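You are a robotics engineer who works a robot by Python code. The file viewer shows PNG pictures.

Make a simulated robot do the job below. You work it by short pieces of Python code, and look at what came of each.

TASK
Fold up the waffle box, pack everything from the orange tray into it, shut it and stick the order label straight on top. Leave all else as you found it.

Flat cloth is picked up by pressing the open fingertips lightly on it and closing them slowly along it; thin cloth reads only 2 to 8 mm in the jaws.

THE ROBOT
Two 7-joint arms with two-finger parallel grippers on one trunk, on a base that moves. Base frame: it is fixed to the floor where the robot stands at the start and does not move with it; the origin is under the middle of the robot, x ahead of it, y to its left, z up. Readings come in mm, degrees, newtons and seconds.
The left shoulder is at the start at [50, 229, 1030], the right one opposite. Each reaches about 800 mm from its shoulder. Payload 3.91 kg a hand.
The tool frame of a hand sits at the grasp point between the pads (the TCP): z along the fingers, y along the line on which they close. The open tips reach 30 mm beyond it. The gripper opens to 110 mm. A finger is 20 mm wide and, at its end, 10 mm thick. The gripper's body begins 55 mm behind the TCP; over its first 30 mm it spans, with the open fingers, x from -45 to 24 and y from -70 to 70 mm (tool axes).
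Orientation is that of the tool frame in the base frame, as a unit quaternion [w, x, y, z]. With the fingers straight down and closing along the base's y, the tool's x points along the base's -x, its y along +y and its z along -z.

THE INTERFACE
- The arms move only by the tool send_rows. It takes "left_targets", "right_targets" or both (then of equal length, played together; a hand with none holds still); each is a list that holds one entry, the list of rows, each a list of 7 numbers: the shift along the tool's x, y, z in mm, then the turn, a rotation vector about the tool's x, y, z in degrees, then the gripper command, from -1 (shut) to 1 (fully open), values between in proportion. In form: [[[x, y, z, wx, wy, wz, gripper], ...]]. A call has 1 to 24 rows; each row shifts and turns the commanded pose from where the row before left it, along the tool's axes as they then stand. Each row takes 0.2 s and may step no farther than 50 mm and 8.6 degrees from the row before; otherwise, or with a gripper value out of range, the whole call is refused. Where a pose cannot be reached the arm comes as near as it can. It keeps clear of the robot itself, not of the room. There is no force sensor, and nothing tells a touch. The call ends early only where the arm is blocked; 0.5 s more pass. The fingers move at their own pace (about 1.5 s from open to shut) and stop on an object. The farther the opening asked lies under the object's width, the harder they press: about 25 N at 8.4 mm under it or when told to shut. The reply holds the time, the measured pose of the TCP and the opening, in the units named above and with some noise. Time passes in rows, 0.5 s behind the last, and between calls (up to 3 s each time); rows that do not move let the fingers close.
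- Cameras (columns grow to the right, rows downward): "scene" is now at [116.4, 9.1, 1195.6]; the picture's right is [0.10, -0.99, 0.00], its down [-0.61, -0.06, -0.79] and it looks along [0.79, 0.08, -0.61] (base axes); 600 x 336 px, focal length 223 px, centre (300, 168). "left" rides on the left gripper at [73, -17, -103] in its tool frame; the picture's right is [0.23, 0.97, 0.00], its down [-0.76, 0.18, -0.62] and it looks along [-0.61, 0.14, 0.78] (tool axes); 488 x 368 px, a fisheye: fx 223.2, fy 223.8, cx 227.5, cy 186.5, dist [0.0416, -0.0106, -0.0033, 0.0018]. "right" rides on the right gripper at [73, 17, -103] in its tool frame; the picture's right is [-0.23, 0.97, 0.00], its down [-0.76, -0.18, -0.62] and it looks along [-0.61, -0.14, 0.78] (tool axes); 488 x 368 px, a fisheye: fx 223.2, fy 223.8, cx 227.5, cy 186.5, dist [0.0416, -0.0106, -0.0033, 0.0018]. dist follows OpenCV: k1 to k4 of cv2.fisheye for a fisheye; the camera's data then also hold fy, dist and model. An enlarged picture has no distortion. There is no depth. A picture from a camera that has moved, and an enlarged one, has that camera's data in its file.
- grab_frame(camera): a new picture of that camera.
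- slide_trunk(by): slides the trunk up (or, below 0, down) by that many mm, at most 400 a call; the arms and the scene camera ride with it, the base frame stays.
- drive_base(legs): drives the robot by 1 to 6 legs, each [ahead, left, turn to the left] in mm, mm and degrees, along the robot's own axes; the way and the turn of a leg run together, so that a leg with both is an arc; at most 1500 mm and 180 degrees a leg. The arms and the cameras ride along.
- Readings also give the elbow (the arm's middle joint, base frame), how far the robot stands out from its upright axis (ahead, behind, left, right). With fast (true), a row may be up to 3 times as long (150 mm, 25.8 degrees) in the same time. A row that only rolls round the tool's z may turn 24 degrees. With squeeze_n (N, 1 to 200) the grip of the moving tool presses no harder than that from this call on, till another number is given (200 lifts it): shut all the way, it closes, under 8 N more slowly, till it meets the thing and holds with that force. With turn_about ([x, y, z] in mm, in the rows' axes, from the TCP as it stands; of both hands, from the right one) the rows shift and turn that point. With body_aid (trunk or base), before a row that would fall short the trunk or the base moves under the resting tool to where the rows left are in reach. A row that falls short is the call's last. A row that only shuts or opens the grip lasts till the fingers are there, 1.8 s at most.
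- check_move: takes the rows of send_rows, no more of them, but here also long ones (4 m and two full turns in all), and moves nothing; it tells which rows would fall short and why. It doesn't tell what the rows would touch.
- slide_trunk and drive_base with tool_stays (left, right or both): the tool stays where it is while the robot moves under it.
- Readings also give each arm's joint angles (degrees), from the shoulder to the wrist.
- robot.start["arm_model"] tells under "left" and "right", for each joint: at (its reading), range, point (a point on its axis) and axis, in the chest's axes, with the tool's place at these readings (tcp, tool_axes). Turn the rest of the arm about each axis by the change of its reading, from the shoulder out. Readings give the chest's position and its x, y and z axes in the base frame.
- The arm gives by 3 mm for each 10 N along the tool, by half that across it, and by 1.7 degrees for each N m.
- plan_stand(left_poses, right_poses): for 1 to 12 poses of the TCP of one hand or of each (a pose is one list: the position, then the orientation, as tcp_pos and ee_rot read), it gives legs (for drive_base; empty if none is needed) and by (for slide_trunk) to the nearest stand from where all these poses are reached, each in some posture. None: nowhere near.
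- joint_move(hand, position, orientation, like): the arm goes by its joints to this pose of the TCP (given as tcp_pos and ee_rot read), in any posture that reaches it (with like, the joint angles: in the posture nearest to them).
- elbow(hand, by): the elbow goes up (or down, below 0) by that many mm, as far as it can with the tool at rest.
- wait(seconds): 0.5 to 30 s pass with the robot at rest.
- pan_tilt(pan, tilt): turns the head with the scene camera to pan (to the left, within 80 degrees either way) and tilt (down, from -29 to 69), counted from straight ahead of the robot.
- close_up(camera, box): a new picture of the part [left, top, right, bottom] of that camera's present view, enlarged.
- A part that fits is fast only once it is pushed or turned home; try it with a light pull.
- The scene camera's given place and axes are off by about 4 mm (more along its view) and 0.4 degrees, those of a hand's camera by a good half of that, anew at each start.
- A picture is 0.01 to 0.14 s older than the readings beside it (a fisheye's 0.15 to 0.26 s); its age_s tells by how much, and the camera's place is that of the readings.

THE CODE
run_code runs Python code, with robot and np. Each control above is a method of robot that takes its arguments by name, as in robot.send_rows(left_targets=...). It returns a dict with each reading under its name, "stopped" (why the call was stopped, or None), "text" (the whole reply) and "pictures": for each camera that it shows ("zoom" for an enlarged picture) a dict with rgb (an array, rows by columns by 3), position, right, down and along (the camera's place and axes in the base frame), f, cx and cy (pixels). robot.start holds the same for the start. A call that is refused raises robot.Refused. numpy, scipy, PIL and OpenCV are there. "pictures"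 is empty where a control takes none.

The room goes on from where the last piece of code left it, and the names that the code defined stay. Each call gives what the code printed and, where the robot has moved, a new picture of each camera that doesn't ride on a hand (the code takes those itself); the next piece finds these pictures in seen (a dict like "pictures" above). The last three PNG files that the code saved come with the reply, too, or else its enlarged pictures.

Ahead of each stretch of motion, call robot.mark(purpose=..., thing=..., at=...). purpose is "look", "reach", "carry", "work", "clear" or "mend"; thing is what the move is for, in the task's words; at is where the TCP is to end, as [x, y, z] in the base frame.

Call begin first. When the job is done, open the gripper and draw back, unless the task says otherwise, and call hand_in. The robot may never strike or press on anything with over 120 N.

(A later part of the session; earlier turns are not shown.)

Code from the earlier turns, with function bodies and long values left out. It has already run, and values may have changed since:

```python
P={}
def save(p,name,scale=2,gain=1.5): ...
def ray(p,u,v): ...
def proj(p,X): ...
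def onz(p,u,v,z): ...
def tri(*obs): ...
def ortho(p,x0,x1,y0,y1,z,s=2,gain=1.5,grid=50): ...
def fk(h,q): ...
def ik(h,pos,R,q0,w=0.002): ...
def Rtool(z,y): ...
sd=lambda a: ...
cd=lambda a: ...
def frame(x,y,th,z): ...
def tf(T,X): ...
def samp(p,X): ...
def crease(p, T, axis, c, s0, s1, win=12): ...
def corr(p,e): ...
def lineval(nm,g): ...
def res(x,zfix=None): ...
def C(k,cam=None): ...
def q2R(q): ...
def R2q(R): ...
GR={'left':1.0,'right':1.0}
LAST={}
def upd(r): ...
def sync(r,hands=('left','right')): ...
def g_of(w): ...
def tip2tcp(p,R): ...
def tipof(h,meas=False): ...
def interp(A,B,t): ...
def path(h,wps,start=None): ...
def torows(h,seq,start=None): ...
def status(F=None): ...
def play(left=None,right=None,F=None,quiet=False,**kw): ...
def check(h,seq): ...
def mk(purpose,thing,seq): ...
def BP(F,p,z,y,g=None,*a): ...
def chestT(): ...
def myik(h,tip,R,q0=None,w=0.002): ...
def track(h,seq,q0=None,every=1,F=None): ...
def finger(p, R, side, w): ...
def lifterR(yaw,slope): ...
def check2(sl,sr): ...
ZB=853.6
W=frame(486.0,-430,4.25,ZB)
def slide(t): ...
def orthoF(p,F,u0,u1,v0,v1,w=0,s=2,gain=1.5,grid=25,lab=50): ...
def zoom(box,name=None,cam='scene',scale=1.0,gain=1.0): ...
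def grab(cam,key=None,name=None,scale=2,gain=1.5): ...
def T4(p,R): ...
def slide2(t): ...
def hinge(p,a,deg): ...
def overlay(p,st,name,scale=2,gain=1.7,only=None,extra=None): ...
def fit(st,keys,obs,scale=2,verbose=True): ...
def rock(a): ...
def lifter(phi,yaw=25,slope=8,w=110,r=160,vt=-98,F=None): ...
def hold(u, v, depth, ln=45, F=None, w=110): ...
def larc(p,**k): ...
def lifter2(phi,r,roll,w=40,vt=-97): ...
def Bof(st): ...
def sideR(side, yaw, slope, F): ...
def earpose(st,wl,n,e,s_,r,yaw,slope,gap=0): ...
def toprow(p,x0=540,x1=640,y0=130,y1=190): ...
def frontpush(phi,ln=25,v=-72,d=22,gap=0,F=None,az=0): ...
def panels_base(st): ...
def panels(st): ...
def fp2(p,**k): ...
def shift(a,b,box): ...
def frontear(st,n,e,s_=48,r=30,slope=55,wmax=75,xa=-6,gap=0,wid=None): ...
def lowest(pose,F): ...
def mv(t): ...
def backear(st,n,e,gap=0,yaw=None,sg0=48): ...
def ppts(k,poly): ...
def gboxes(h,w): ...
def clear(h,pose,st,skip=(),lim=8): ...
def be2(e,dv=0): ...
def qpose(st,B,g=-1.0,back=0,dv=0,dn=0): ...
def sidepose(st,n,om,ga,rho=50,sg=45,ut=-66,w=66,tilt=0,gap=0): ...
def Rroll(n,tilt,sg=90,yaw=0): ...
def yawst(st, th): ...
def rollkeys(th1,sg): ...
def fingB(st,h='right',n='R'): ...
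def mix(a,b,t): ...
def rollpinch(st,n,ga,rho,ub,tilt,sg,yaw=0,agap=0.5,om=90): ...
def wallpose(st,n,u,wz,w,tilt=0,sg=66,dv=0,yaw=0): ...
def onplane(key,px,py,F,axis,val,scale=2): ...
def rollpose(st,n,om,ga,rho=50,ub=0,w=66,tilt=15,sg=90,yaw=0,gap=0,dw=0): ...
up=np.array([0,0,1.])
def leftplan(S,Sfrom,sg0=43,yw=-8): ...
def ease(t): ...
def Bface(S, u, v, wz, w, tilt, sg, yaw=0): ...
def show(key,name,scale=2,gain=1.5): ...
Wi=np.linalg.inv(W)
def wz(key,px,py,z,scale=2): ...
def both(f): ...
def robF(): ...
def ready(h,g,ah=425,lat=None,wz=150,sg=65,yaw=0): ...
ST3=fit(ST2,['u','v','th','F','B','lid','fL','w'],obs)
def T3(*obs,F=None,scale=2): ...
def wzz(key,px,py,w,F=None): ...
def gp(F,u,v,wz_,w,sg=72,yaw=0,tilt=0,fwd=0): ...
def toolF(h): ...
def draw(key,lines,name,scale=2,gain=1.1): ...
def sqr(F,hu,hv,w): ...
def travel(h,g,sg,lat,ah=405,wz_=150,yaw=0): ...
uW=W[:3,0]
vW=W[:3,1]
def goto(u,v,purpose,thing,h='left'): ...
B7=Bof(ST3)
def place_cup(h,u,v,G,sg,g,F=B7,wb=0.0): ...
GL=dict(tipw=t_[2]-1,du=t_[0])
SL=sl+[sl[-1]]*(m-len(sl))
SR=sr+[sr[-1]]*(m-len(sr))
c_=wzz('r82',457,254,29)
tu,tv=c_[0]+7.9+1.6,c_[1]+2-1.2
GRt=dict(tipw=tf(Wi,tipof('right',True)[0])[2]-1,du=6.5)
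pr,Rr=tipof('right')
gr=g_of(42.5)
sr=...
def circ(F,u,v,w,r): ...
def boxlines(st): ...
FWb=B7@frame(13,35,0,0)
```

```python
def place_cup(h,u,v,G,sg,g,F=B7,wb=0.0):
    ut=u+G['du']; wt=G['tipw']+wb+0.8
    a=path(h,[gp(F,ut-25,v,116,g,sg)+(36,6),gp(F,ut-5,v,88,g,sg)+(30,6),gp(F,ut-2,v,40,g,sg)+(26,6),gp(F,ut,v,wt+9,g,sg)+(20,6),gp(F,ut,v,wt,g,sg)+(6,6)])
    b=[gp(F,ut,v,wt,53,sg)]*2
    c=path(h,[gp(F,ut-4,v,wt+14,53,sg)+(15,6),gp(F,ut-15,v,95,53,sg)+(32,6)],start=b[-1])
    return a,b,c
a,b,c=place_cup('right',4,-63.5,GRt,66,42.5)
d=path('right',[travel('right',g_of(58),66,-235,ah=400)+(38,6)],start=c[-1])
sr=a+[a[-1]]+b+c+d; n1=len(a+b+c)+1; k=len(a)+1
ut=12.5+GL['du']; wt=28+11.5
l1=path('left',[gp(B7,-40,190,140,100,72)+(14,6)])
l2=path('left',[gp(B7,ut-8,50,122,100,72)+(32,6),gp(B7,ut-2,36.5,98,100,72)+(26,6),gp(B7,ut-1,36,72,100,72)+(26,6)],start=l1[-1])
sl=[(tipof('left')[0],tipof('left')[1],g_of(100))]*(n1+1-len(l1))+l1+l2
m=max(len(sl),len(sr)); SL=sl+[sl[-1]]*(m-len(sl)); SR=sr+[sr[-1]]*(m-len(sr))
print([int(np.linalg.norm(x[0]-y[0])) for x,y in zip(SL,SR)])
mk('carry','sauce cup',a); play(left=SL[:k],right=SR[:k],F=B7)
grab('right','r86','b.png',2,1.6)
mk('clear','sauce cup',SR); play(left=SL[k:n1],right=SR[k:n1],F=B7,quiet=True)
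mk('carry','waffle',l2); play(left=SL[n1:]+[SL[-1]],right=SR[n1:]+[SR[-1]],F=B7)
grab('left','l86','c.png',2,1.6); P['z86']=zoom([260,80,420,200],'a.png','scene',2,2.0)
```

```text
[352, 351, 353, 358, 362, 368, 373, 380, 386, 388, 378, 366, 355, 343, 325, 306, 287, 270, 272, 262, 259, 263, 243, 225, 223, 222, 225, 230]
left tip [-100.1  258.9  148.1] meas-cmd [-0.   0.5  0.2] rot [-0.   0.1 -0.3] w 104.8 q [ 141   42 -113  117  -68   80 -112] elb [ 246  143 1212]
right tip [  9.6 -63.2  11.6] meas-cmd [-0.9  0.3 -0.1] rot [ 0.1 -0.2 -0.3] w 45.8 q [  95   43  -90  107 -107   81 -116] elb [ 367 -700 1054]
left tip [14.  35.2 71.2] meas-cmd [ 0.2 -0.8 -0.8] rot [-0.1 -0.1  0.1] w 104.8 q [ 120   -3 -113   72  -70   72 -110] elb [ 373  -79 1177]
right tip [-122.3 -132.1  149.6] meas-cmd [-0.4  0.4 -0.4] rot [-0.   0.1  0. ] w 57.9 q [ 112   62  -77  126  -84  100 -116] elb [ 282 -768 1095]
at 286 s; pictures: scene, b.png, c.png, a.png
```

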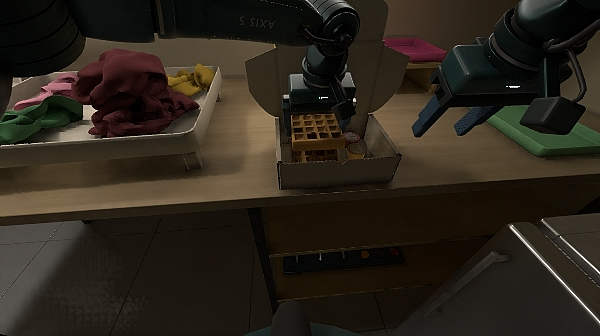

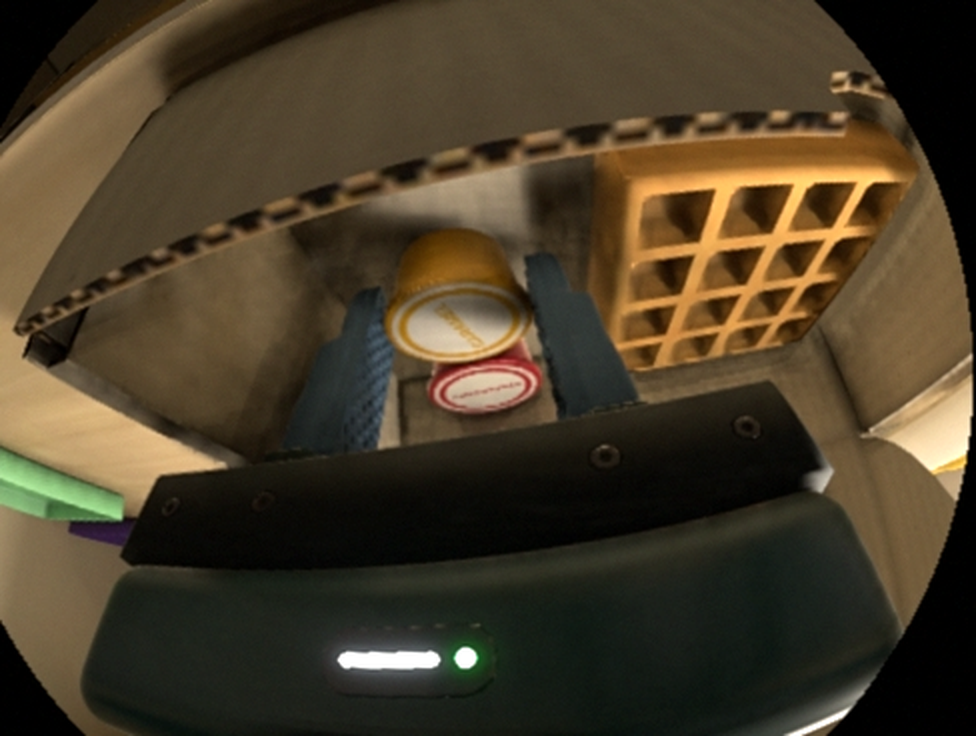

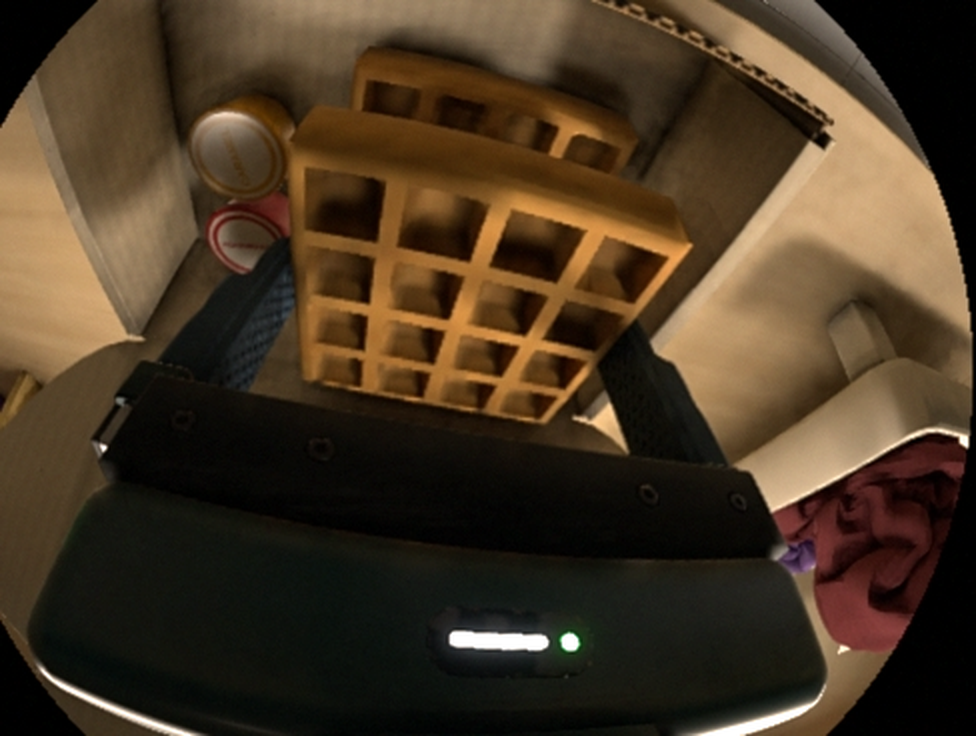

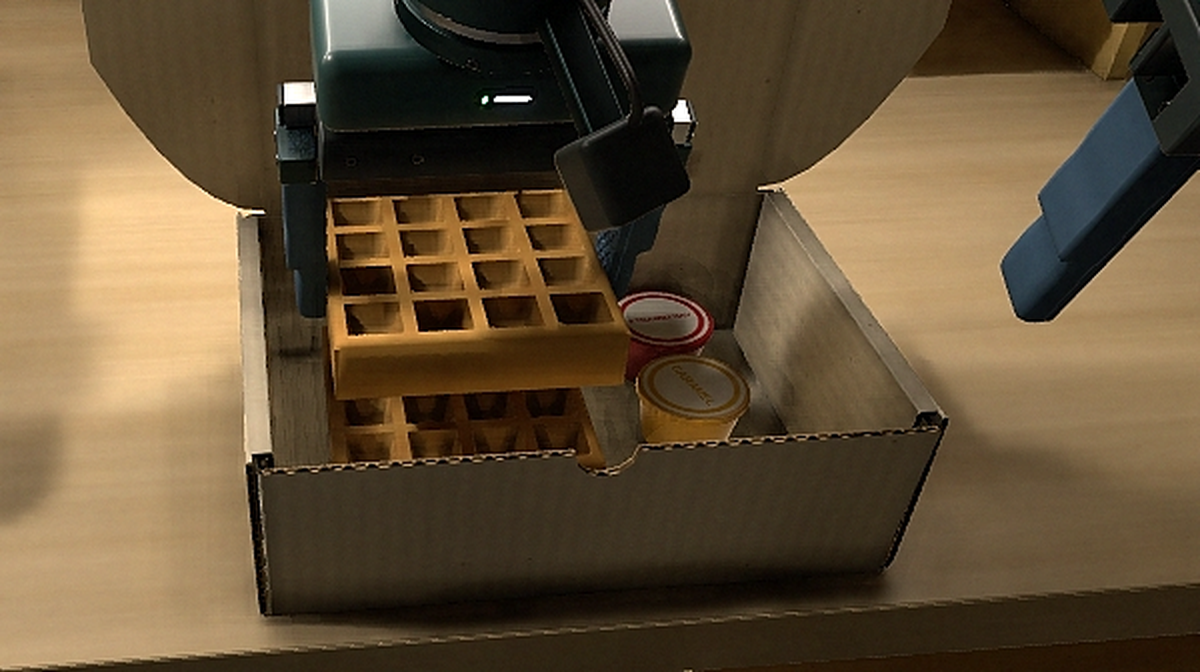

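```python
l3=path('left',[gp(B7,ut,36,wt+8,100,72)+(14,6),gp(B7,ut,36,wt,100,72)+(5,6)])
b=[gp(B7,ut,36,wt,110,72)]*2
c=path('left',[gp(B7,ut-3,36,wt+14,110,72)+(14,6),gp(B7,ut-18,38,105,110,72)+(28,6),travel('left',g_of(70),72,90,ah=410,yaw=-35)+(38,8),travel('left',g_of(46),72,290,ah=400,yaw=-82)+(38,8)],start=b[-1])
print(len(c)); track('left',c,every=4)
mk('carry','waffle',l3); play(left=l3+[l3[-1]],F=B7)
mk('clear','waffle',c); play(left=b+c,F=B7)
P['z87']=zoom([260,80,420,200],'a.png','scene',2,2.0); grab('right','r87','b.png',2,1.6)
```

```text
15
0 0.0 [ 119   -3 -115   74  -72   70 -108] elb [-85 360 316] wr [ 45  95 256]
4 0.0 [ 127    7 -109   85  -69   74 -113] elb [-106  413  355] wr [  9 137 323]
8 0.0 [ 132   39 -103  113  -66   77 -142] elb [-162  573  342] wr [-58 292 359]
12 37.7 [  81   51  -39  116  -77  114 -171] elb [-149  627  158] wr [-54 427 361]
14 113.0 [  79   58  -35  119  -71  114 -171] elb [-177  651  158] wr [-76 456 363]
left tip [14.7 35.5 40.2] meas-cmd [-0.2 -0.5  0.7] rot [-0.1 -0.1  0.1] w 104.8 q [ 118   -3 -115   73  -73   69 -108] elb [ 374  -78 1167]
right tip [-122.2 -132.1  149.5] meas-cmd [-0.3  0.4 -0.5] rot [-0.   0.1  0. ] w 57.9 q [ 112   62  -77  126  -84  100 -116] elb [ 282 -768 1095]
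left tip [-103.1  294.4  150.1] meas-cmd [  3.6 -97.7   0.1] rot [-0.3 -0.2 22.8] w 53.8 q [  79   46  -38  113  -81  115 -173] elb [ 310  171 1004]
right tip [-122.3 -132.1  149.4] meas-cmd [-0.4  0.4 -0.6] rot [-0.   0.1  0. ] w 57.9 q [ 112   62  -77  126  -84  100 -116] elb [ 282 -768 1095]
at 292 s; pictures: scene, a.png, b.png
```

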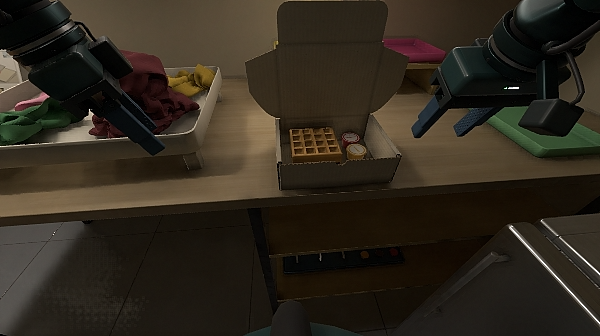

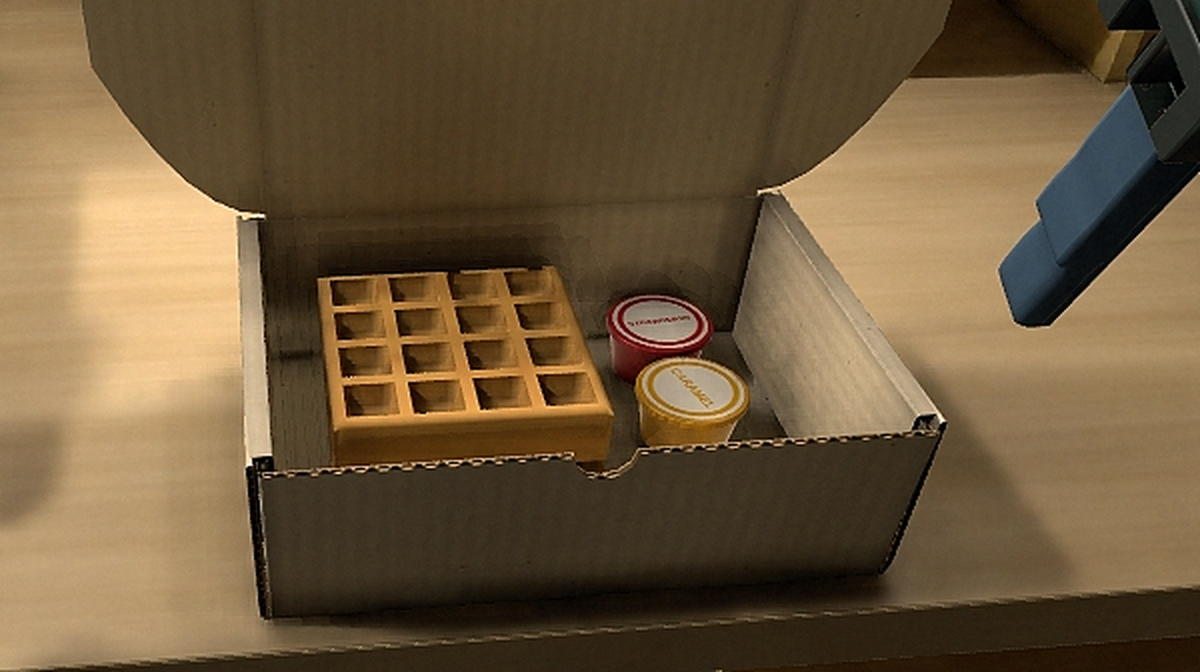

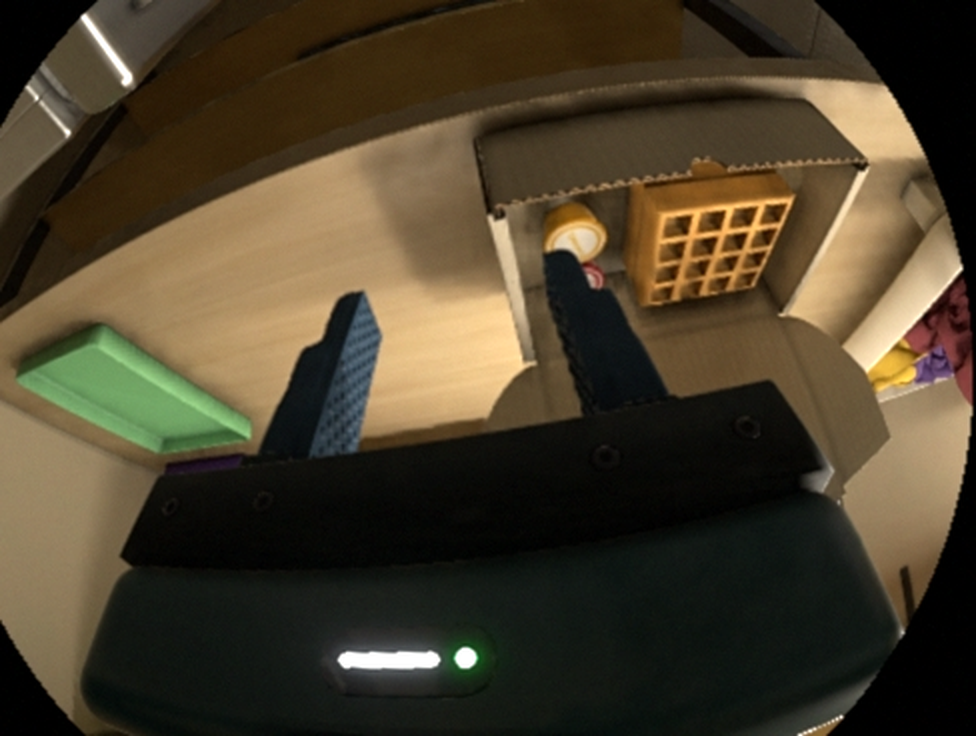

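```python
print(LAST['stopped']); print(LAST['text'][:300])
sync(LAST); GR['left']=g_of(54); status(B7)
# reach test as if standing at the tray
def asif(seq,u,v):
    d=tf(W,np.array([u,v,0.]))-np.array([*LAST['robot x, y, heading'][:2],ZB]); d[2]=0
    return [(p-d,R,g) for p,R,g in seq]
PK=(75.1,1255.2,5.96)
for v0 in (1150,):
    wl=asif([gp(W,100,1345,100,58,66,-15),gp(W,137,1346,12,58,66,0)],-410,v0)
    wr=asif([gp(W,40,1130,120,46,78,-45),gp(W,75,1255,50,46,84,-84),gp(W,75,1255,4,46,84,-84)],-410,v0)
    a_=path('left',[x+(30,8) for x in wl]); b_=path('right',[x+(30,8) for x in wr]); check('left',a_); check('right',b_); track('left',a_,every=4); track('right',b_,every=4)
```

```text
None
time_s: 291.9
left_tcp_pos: [450.0, -69.8, 1032.2]
left_ee_rot: [0.141, 0.467, 0.87, -0.075]
left_width: 53.8
left_joint angles: [79.4, 46.4, -38.4, 113.4, -80.9, 115.0, -172.7]
left_elbow: [310.2, 170.8, 1003.8]
left hand out of reach, approached as far as the arm can: row 15 (row 15: joint 6, 7 at
left tip [-103.1  294.4  150.1] meas-cmd [0. 0. 0.] rot [0. 0. 0.] w 53.8 q [  79   46  -38  113  -81  115 -173] elb [ 310  171 1004]
right tip [-122.3 -132.1  149.4] meas-cmd [0. 0. 0.] rot [0. 0. 0.] w 57.9 q [ 112   62  -77  126  -84  100 -116] elb [ 282 -768 1095]
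left every row is in reach
right every row is in reach
0 0.0 [  79   47  -40  113  -85  113 -168] elb [-134  612  149] wr [-33 413 349]
4 0.0 [  76   45  -46  110 -103  107 -147] elb [-130  605  136] wr [ -2 396 311]
8 0.0 [  69   42  -52  106 -119  101 -132] elb [-126  592  104] wr [ 33 373 235]
9 0.0 [  68   41  -54  105 -122  100 -129] elb [-126  588   95] wr [ 42 368 213]
0 0.0 [ 112   55  -79  124  -84  101 -105] elb [-199 -304  255] wr [-99 -37 349]
4 0.0 [112  28 -84 107 -83 103 -75] elb [-114 -193  285] wr [-43  94 342]
8 0.0 [109   5 -88  81 -80 103 -54] elb [-79 -74 281] wr [ 15 209 322]
12 0.0 [103 -16 -92  49 -80  99 -33] elb [-84  41 243] wr [ 67 299 269]
14 0.0 [ 99 -15 -95  51 -82  95 -31] elb [-78  36 220] wr [ 67 299 223]
at 292 s; pictures: scene
```

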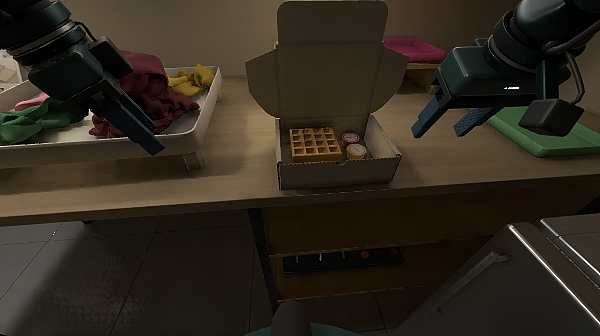

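```python
goto(-410,1170,'reach','sauce cup and fork pack')
sl=path('left',[gp(W,85,1350,105,58,66,-25)+(30,8),gp(W,121,1346,55,58,66,-10)+(24,8)])
pr,Rr=tipof('right')
sr=path('right',[gp(W,10,1050,135,46,76,-40)+(30,8)])
print(len(sl),len(sr)); check2(sl,sr)
```

```text
None [-6.7, 708.4, 2.4] 300.9 [-407.  1171.8    0. ] 53.8 57.9
8 5
every row is in reach
at 301 s; pictures: scene
```

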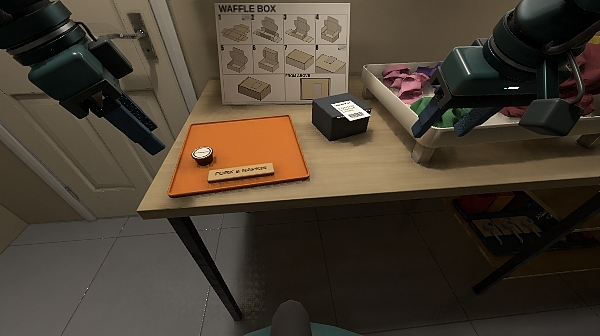

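```python
P['z88']=zoom([295,80,385,150],None,'scene')
mk('reach','sauce cup',sl); play(left=sl+[sl[-1]],right=[(pr,Rr,g_of(58))]*3+sr+[sr[-1]],F=W)
grab('left','l88','a.png',2,1.1); grab('right','r88','b.png',2,1.1)
```

```text
left tip [ 121.3 1345.8   55.3] meas-cmd [ 0.3 -0.2  0.3] rot [ 0. -0.  0.] w 58.1 q [  80   45  -63  107 -110   96 -133] elb [ 248 1156  999]
right tip [  10.4 1050.   134.6] meas-cmd [ 0.4 -0.  -0.4] rot [ 0.   0.2 -0. ] w 46.3 q [118  29 -91 105 -76 102 -66] elb [ 309  359 1161]
at 303 s; pictures: scene, a.png, b.png
```

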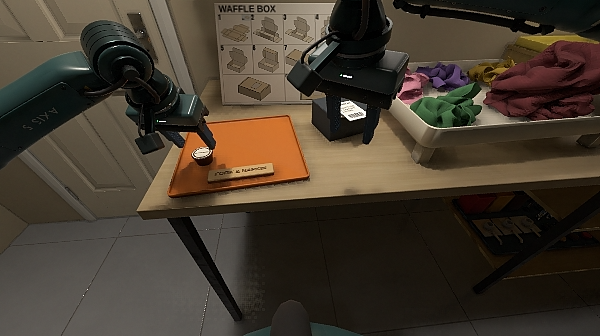

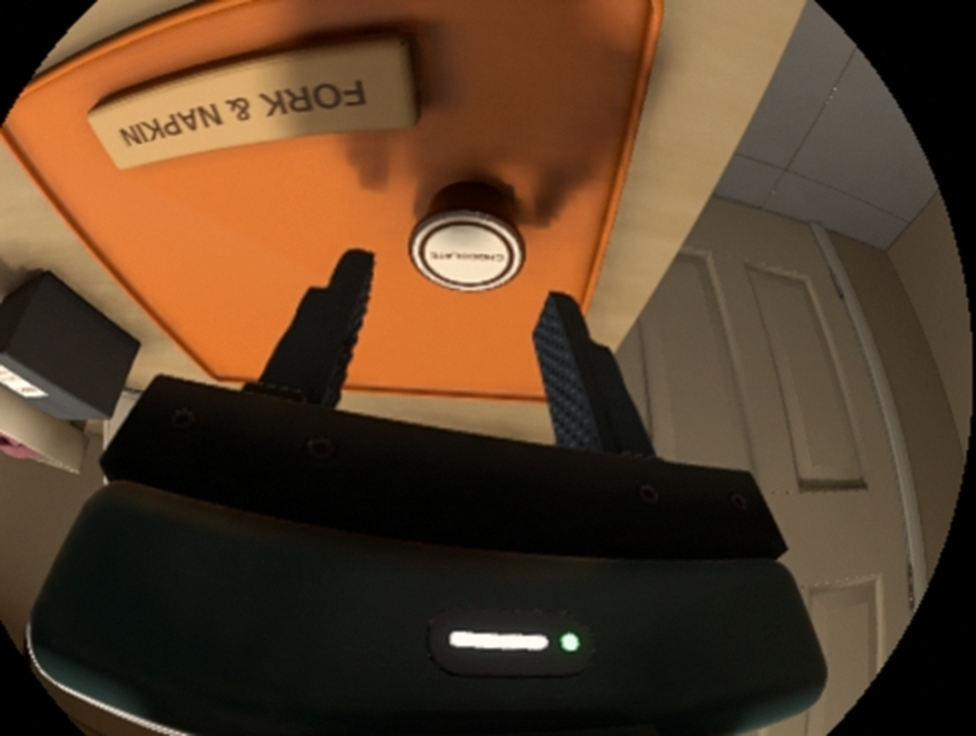

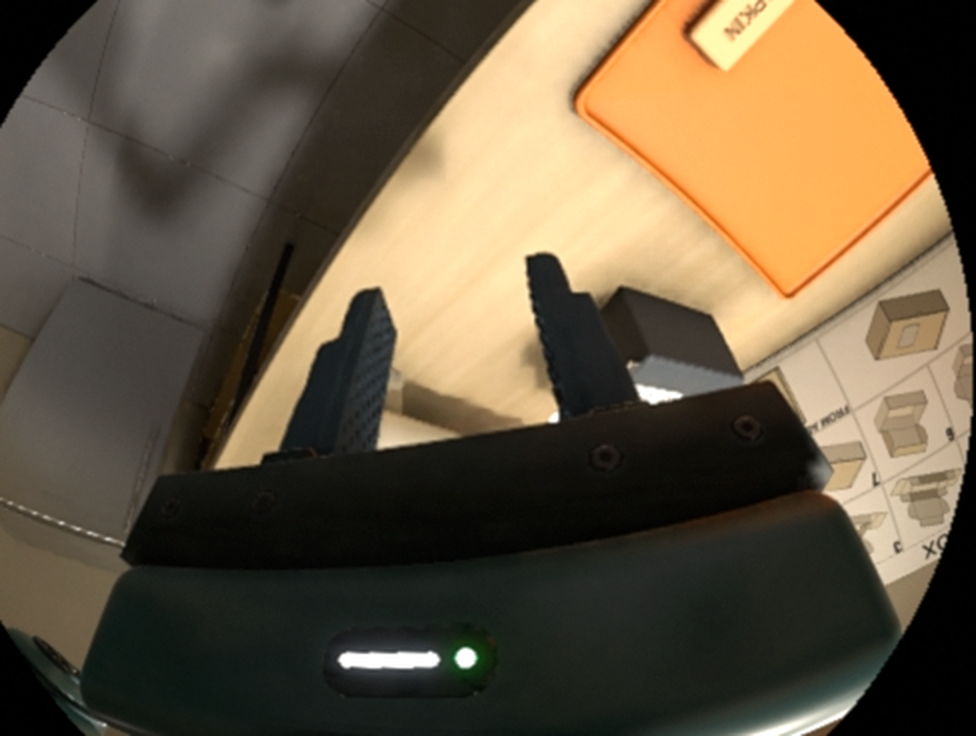

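```python
c_=wzz('l88',467,256,28.5); print(c_)
for p_ in [(88,114),(122,168),(416,124),(412,42)]: print(np.round(wzz('l88',*p_,12),1))
cu,cv=(c_[0]+130)/2,(c_[1]+0.7+1346)/2
sl=path('left',[gp(W,cu,cv,36,58,66,-10,fwd=-3)+(20,5),gp(W,cu,cv,12.5,58,66,-10,fwd=6.5)+(13,5),gp(W,cu,cv,12.5,42.5,66,-10,fwd=6.5)+(13,5)])
mk('reach','sauce cup',sl); play(left=sl+[sl[-1]],F=W)
grab('left','l89','a.png',2,1.1)
GL=dict(tipw=tf(Wi,tipof('left',True)[0])[2]-1,du=6.5)
pl,Rl=tipof('left'); gl=g_of(42.5)
sl=path('left',[(pl+up*10,Rl,gl,10,5),(pl+up*55-uW*15+vW*10,Rl,gl,25,5),travel('left',gl,66,270,ah=390)+(38,5)])
FPk=W@frame(PK[0],PK[1],PK[2]-90,0)
sr=path('right',[gp(W,55,1190,95,46,82,-72)+(30,8),gp(FPk,0,0,38,46,84)+(26,8)])
SR=[(tipof('right')[0],tipof('right')[1],g_of(46))]*3+sr; SL=sl+[sl[-1]]*(len(SR)-len(sl))
print([int(np.linalg.norm(x[0]-y[0])) for x,y in zip(SL,SR)]); check2(SL,SR)
```

```text
[ 130.29 1346.35   28.5 ]
[  65.9 1186.8   12. ]
[  96.9 1189.9   12. ]
[  82.9 1325.1   12. ]
[  52.7 1324.5   12. ]
left tip [ 136.7 1343.1   11.8] meas-cmd [ 0.2 -2.3 -0.7] rot [-0.   0.1 -0.1] w 45.8 q [  76   45  -65  105 -114   90 -134] elb [ 247 1155  983]
right tip [  10.4 1049.7  134.8] meas-cmd [ 0.4 -0.3 -0.2] rot [-0.1  0.   0.1] w 46.3 q [118  29 -91 105 -76 102 -66] elb [ 309  360 1162]
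[340, 335, 332, 310, 292, 279, 272, 272, 253, 243, 234, 227, 222]
every row is in reach
at 305 s; pictures: scene, a.png
```

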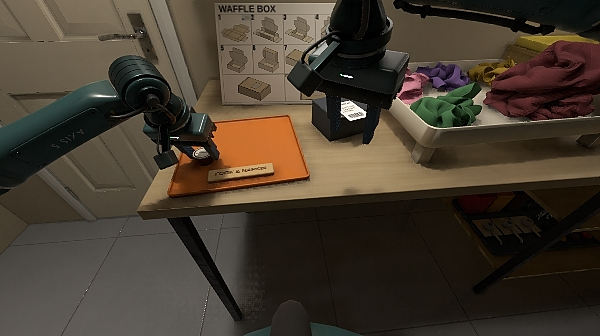

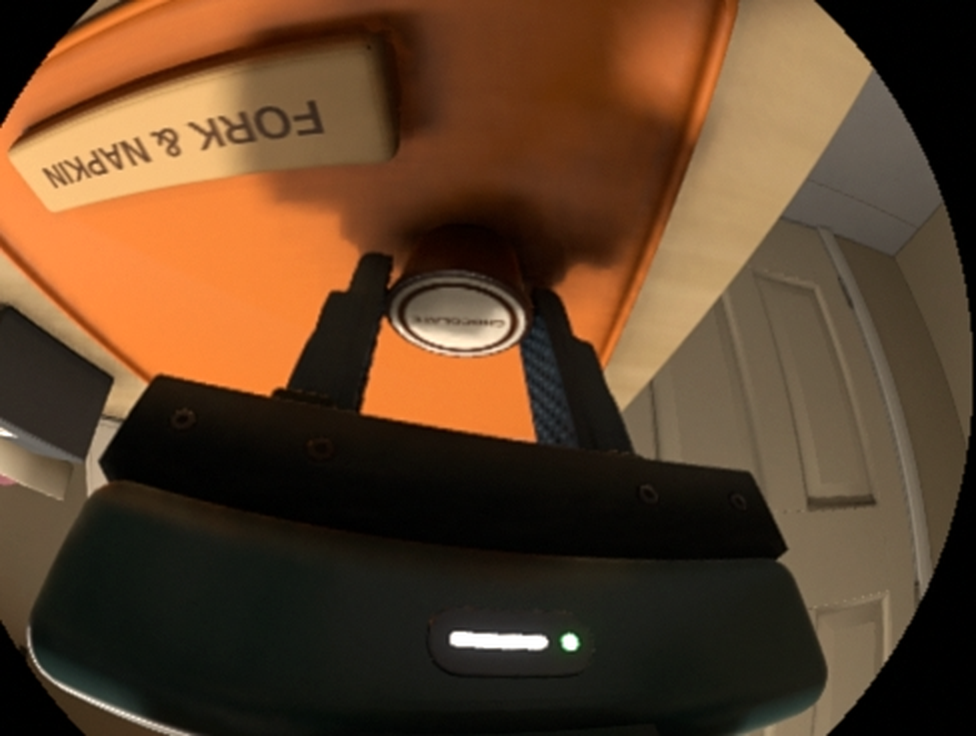

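```python
mk('reach','fork and napkin pack',SR); play(left=SL+[SL[-1]],right=SR+[SR[-1]],F=FPk)
grab('right','r90','b.png',2,1.1); draw('r90',[sqr(FPk,68.5,16,11.5)],'b.png')
```

```text
left tip [-181.5  -65.8  150.1] meas-cmd [ 0.  -0.7  0.1] rot [-0.3  0.1 -0.3] w 45.8 q [  96   66  -57  126  -86  108 -122] elb [ 158 1219 1054]
right tip [-0.8  1.6 37.5] meas-cmd [-0.8  1.6 -0.5] rot [ 0.  -0.1  0.3] w 46.3 q [106 -12 -99  54 -73  94 -32] elb [ 336  581 1106]
at 308 s; pictures: scene, b.png
```

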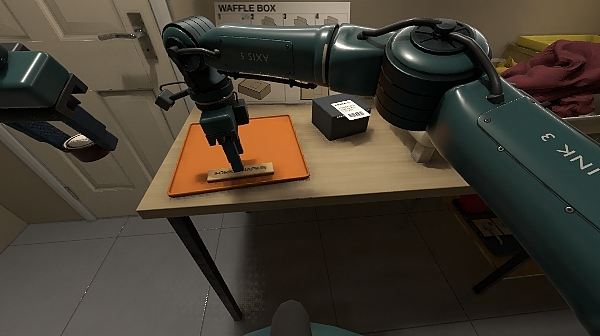

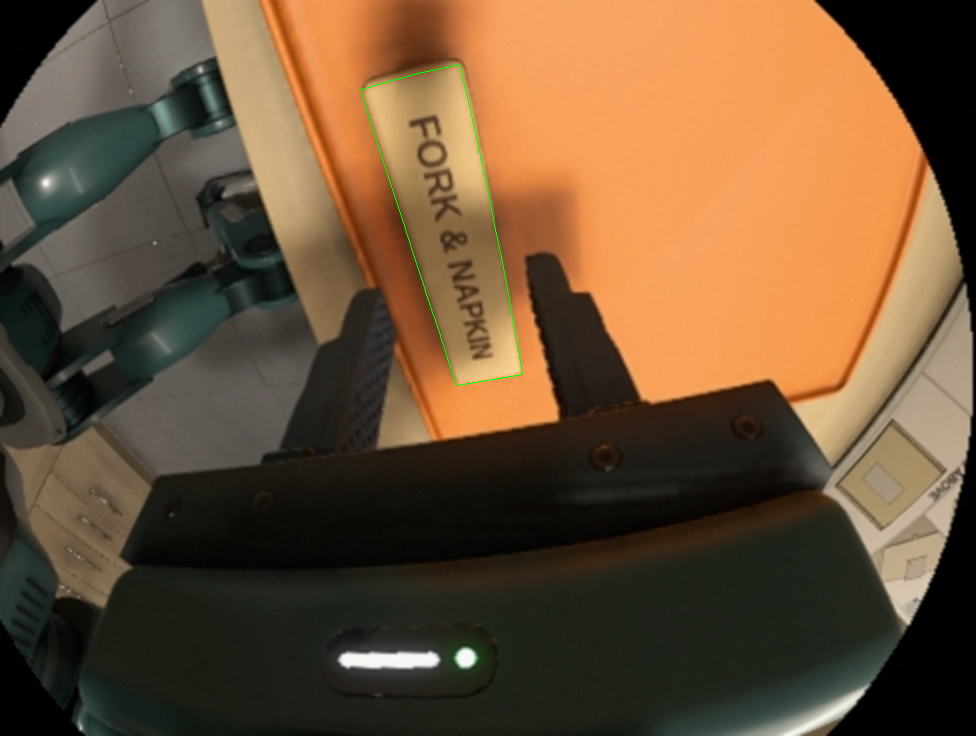

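```python
sr=path('right',[gp(FPk,1,0,16,44,84)+(14,5),gp(FPk,1.5,0,5,44,84)+(7,5),gp(FPk,1.5,0,5,28,84)+(7,5)])
mk('reach','fork and napkin pack',sr); play(right=sr+[sr[-1]],F=FPk)
grab('right','r91','a.png',2,1.1)
t_=tf(np.linalg.inv(FPk),tipof('right',True)[0]); GRt=dict(tipw=t_[2]-1,du=t_[0]); print(GRt)
assert 29.5<LAST['right_width']<36
pr,Rr=tipof('right'); gr=g_of(28)
sr=path('right',[(pr+up*12,Rr,gr,12,5),(pr+up*60-uW*15-vW*25,Rr,gr,26,5),gp(W,10,1060,135,28,84,-45)+(36,8),travel('right',gr,84,-300,ah=385,yaw=0)+(38,8)])
print(len(sr)); check('right',sr); track('right',sr,every=4)
```

```text
left tip [-181.8  -65.8  149.9] meas-cmd [-0.3 -0.7 -0.1] rot [-0.3  0.1 -0.3] w 45.8 q [  96   66  -57  126  -86  108 -122] elb [ 158 1219 1054]
right tip [0.4 0.4 4.4] meas-cmd [-1.1  0.4 -0.6] rot [ 0.  -0.1  0.3] w 33.1 q [ 103  -12 -101   57  -75   91  -31] elb [ 342  573 1093]
{'tipw': np.float64(3.370053007946126), 'du': np.float64(0.4348930097768289)}
16
right every row is in reach
0 0.0 [ 104  -12 -100   56  -74   92  -31] elb [ -71 1013  245] wr [  73 1277  236]
4 0.0 [111   0 -96  73 -72  96 -33] elb [-73 948 283] wr [  47 1223  295]
8 0.0 [115  23 -90  96 -71 100 -57] elb [-101  828  298] wr [   4 1106  342]
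12 0.0 [115  48 -85 110 -72 106 -93] elb [-169  717  271] wr [-32 969 361]
15 0.0 [ 114   65  -81  112  -72  110 -129] elb [-239  661  239] wr [-55 860 369]
at 310 s; pictures: scene, a.png
```

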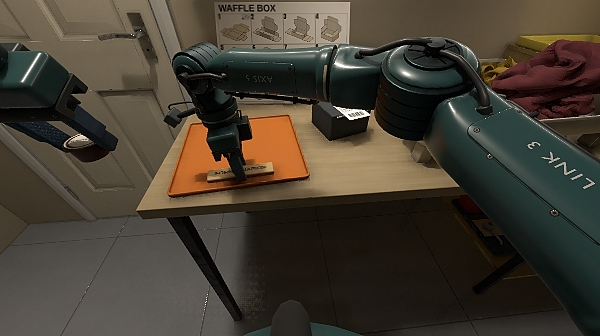

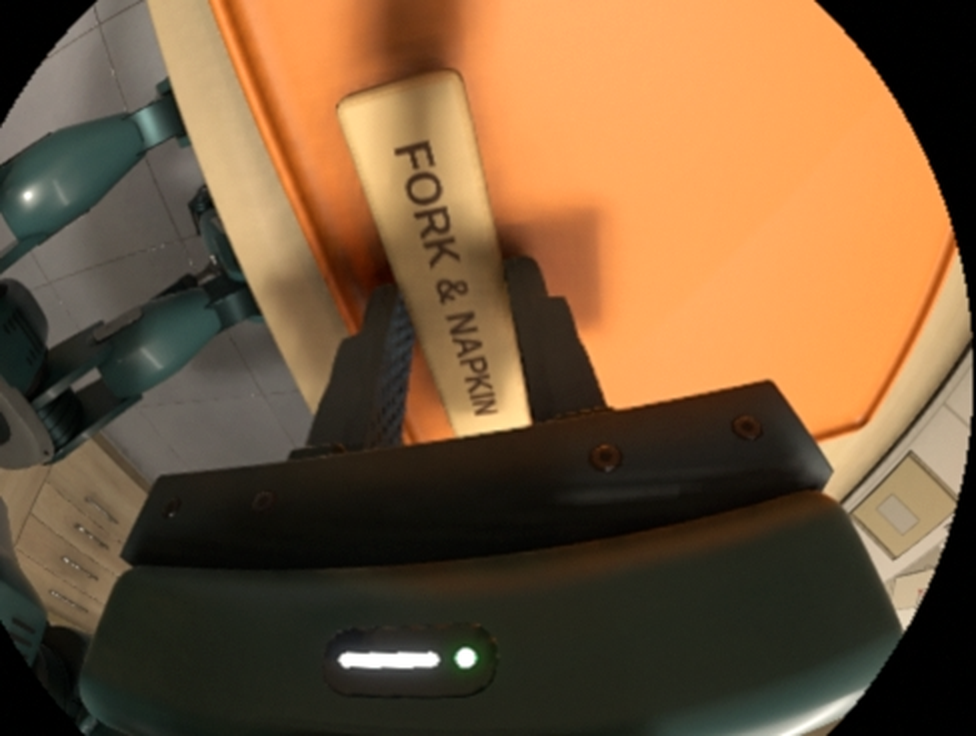

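```python
mk('carry','fork and napkin pack',sr); play(right=sr+[sr[-1]],F=W)
P['z92']=zoom([150,80,390,215],'c.png','scene',2,1.2)
grab('right','r92','a.png',2,1.1)
assert 29.5<LAST['right_width']<36
```

```text
left tip [  -9.1 1429.4  149.8] meas-cmd [-0.6  0.4 -0.2] rot [ 0.   0.3 -0.3] w 45.8 q [  95   66  -57  126  -86  107 -122] elb [ 158 1220 1054]
right tip [-30.  860.8 149.8] meas-cmd [ 1.8  1.4 -0.2] rot [-0.2 -0.2 -0.1] w 33.1 q [ 114   65  -81  112  -73  110 -129] elb [ 199  210 1093]
at 314 s; pictures: scene, c.png, a.png
```

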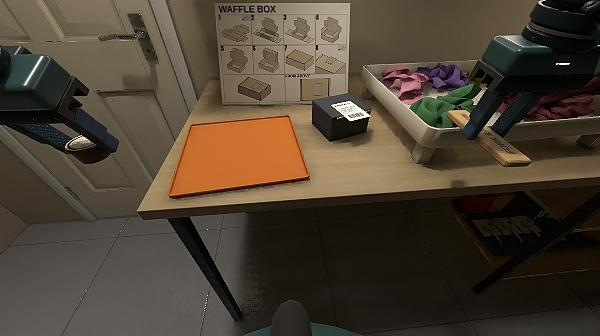

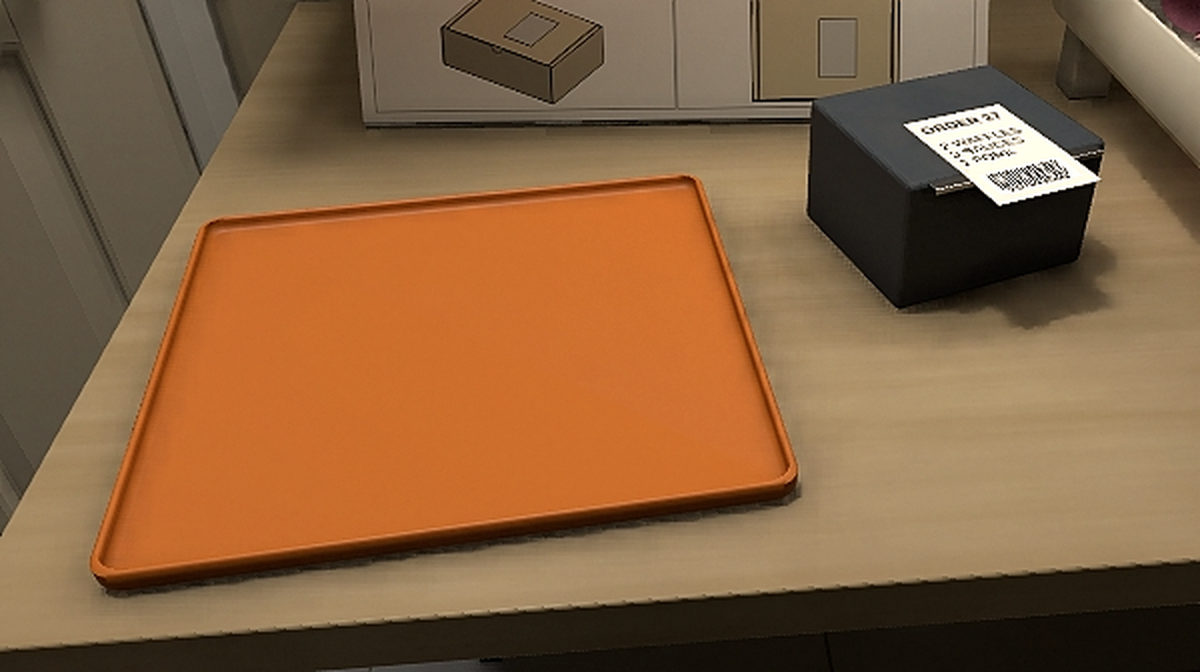

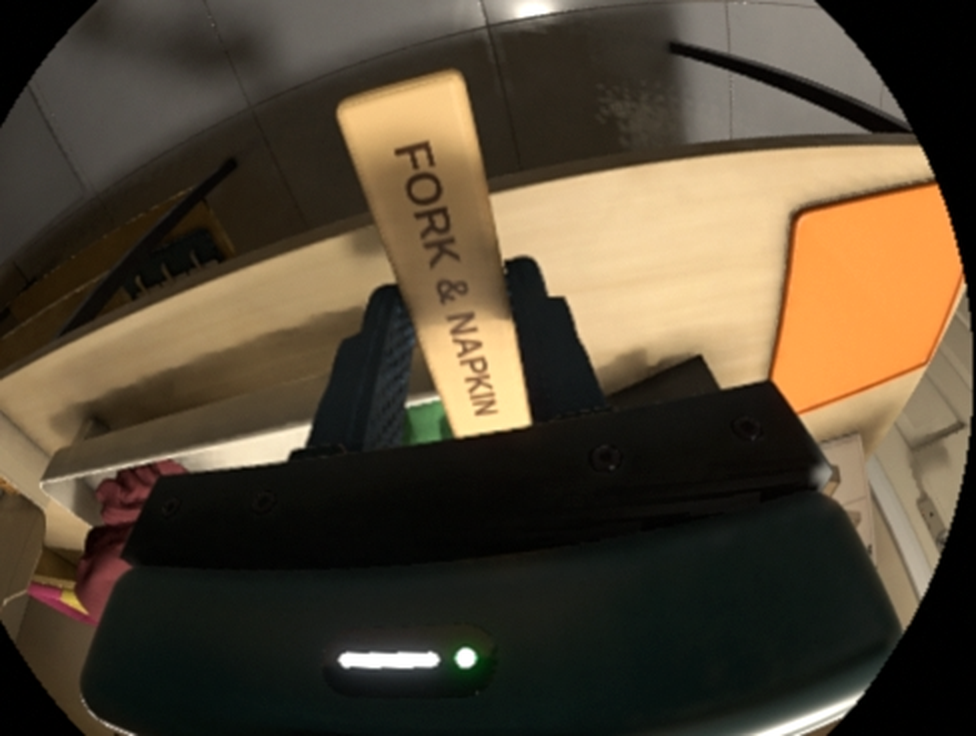

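```python
def flappose(st,n,f,phi,g,al=45,d=112,h=42,back=0,dn=0):
    s=1 if n=='L' else -1
    q=dict(st); q['f'+n]=f; q['lid']=phi
    T=panels(q)[0]['f'+n]
    p=np.array([154+d,s*(107+h),-1.5+dn]); z=np.array([-sd(al),-s*cd(al),0.])
    x=np.array([-cd(al),s*sd(al),0.]); y=np.cross(z,x)
    R=np.stack([x,y,z],1)
    return (tf(T,p-z*back),T[:3,:3]@R,g)
def tuckpose(st,n,f,g,al=25,r=40,vv=84,back=0,phi=None,flip=False):
    s=1 if n=='L' else -1
    q=dict(st); q['tuck']=f
    if phi is not None: q['lid']=phi
    T=panels(q)[0]['tuck']
    p=np.array([313+r,s*vv,-1.5]); z=np.array([-sd(al),-s*cd(al),0.])
    x=np.array([-cd(al),s*sd(al),0.])*(-1 if flip else 1); y=np.cross(z,x)
    R=np.stack([x,y,z],1)
    return (tf(T,p-z*back),T[:3,:3]@R,g)
SB=dict(ST3); SB.update(tuck=60)
print(np.round(np.linalg.inv(B7)[:3,:3]@flappose(SB,'L',90,4,0)[1],2))
for stand in [(-420,115)]:
    for n,h in (('L','left'),('R','right')):
        wp=[flappose(SB,n,0,4,0,back=40)+(40,8)]+[flappose(SB,n,f,4,-1)+(20,8) for f in (0,30,60,95)]+[flappose(SB,n,93,ph,-1)+(20,8) for ph in (20,35,52)]
        a_=[x[:3] for x in wp]; a_=asif(a_,*stand)
        s_=path(h,[x+(40,8) for x in a_]); print(h,len(s_)); track(h,s_,every=3)
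        for f in (0,30,50,70,95):
            q=dict(SB); q['f'+n]=f; print(f,clear(h,flappose(SB,n,f,4,g_of(3)),q,skip=('f'+n,),lim=12),end=' ')
        q['f'+n]=92; q['lid']=52; print(clear(h,flappose(SB,n,92,52,g_of(3)),q,skip=('f'+n,),lim=12), lowest(flappose(SB,n,92,52,g_of(3)),W))
```

```text
[[-0.71  0.    0.7 ]
 [ 0.    1.   -0.  ]
 [-0.7  -0.   -0.71]]
left 34
0 0.0 [  94   65  -56  124  -87  103 -130] elb [-200 1667  199] wr [ -84 1437  354]
3 0.0 [  91   60  -54  112  -85   94 -155] elb [-177 1653  191] wr [ -29 1453  359]
6 30.9 [  80   45  -38  100  -90   99 -171] elb [-120 1601  152] wr [  25 1445  364]
9 109.4 [  84   40  -44   95  -90   90 -171] elb [-101 1580  166] wr [  46 1410  366]
12 153.7 [ 106   45  -87  100  -90   52 -171] elb [-121 1593  244] wr [  47 1352  309]
15 74.0 [  96   43  -70   96  -90   67 -171] elb [-107 1585  211] wr [  57 1364  331]
18 0.0 [  97   41  -70   94  -91   70 -168] elb [-104 1580  214] wr [  61 1362  339]
21 0.0 [ 102   37  -75  102 -108   78 -134] elb [ -93 1559  235] wr [  19 1300  339]
24 0.0 [ 106   26  -79   99 -116   91 -110] elb [ -73 1509  258] wr [   4 1230  339]
27 0.0 [ 105   26  -84  111 -128   95  -94] elb [ -72 1506  255] wr [ -43 1210  297]
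30 0.0 [ 101   26  -96  127 -156  102  -78] elb [ -67 1508  231] wr [-107 1212  200]
33 0.0 [ 118    9 -130  129 -163  109  -42] elb [ -73 1423  311] wr [-131 1212  105]
0 ['fL/tip+:1.5', 'fL/fin+:1.9', 'fL/tip-:-1.9', 'fL/fin-:-1.5'] 30 ['fL/tip+:1.3', 'fL/fin+:1.6', 'fL/tip-:-1.6', 'fL/fin-:-1.6'] 50 ['fL/tip+:0.9', 'fL/fin+:1.2', 'fL/tip-:-1.2', 'fL/fin-:-1.2'] 70 ['fL/tip+:0.5', 'fL/fin+:0.6', 'fL/tip-:-0.7', 'fL/fin-:-0.6'] 95 ['fL/tip+:-0.2', 'fL/fin+:-0.2', 'fL/tip-:0.1', 'fL/fin-:0.2'] ['fL/tip+:-0.0', 'fL/fin+:0.0', 'fL/tip-:-0.0', 'fL/fin-:-0.0'] (np.float64(104.8), np.float64(6.3))
right 35
0 0.0 [ 113   65  -80  110  -73  107 -137] elb [-235  663  239] wr [-45 854 372]
3 0.0 [ 109   62  -77  100  -73   99 -163] elb [-218  671  235] wr [ -7 832 377]
6 41.7 [  79   43  -31   93  -90  114 -171] elb [-140  726  149] wr [ 23 830 379]
9 119.5 [  78   38  -29   90  -90  108 -171] elb [-123  747  144] wr [ 37 843 380]
12 199.2 [  83   42  -43   92  -90   86 -171] elb [-131  734  164] wr [ 42 874 367]
15 136.5 [  99   51  -76   99  -90   62 -171] elb [-164  705  217] wr [ 34 906 322]
18 56.6 [  96   50  -69   97  -90   69 -171] elb [-160  707  206] wr [ 38 894 333]
21 0.0 [  97   49  -70   99  -96   72 -160] elb [-156  711  213] wr [ 30 910 339]
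24 0.0 [ 102   43  -75  104 -111   82 -130] elb [-135  737  231] wr [  8 978 339]
27 0.0 [ 103   39  -78  110 -122   90 -109] elb [-123  753  238] wr [ -20 1024  319]
30 0.0 [  96   46  -84  130 -148   88  -96] elb [-141  725  205] wr [ -86 1019  238]
33 7.3 [ 136   18 -146  138 -163   88  -34] elb [-149  848  382] wr [-125 1027  141]
34 18.4 [ 131   13 -146  137 -163   98  -30] elb [-127  875  367] wr [-132 1040  116]
0 ['fR/tip+:-1.9', 'fR/fin+:-1.5', 'fR/tip-:1.6', 'fR/fin-:1.9'] 30 ['fR/tip+:-1.6', 'fR/fin+:-1.6', 'fR/tip-:1.3', 'fR/fin-:1.6'] 50 ['fR/tip+:-1.2', 'fR/fin+:-1.2', 'fR/tip-:1.0', 'fR/fin-:1.2'] 70 ['fR/tip+:-0.7', 'fR/fin+:-0.6', 'fR/tip-:0.5', 'fR/fin-:0.6'] 95 ['fR/tip+:0.1', 'fR/fin+:0.2', 'fR/tip-:-0.2', 'fR/fin-:-0.2'] ['fR/tip+:-0.0', 'fR/fin+:0.0', 'fR/tip-:-0.0', 'fR/fin-:-0.0'] (np.float64(104.8), np.float64(6.3))
at 314 s; pictures: none, as the robot has not moved
```

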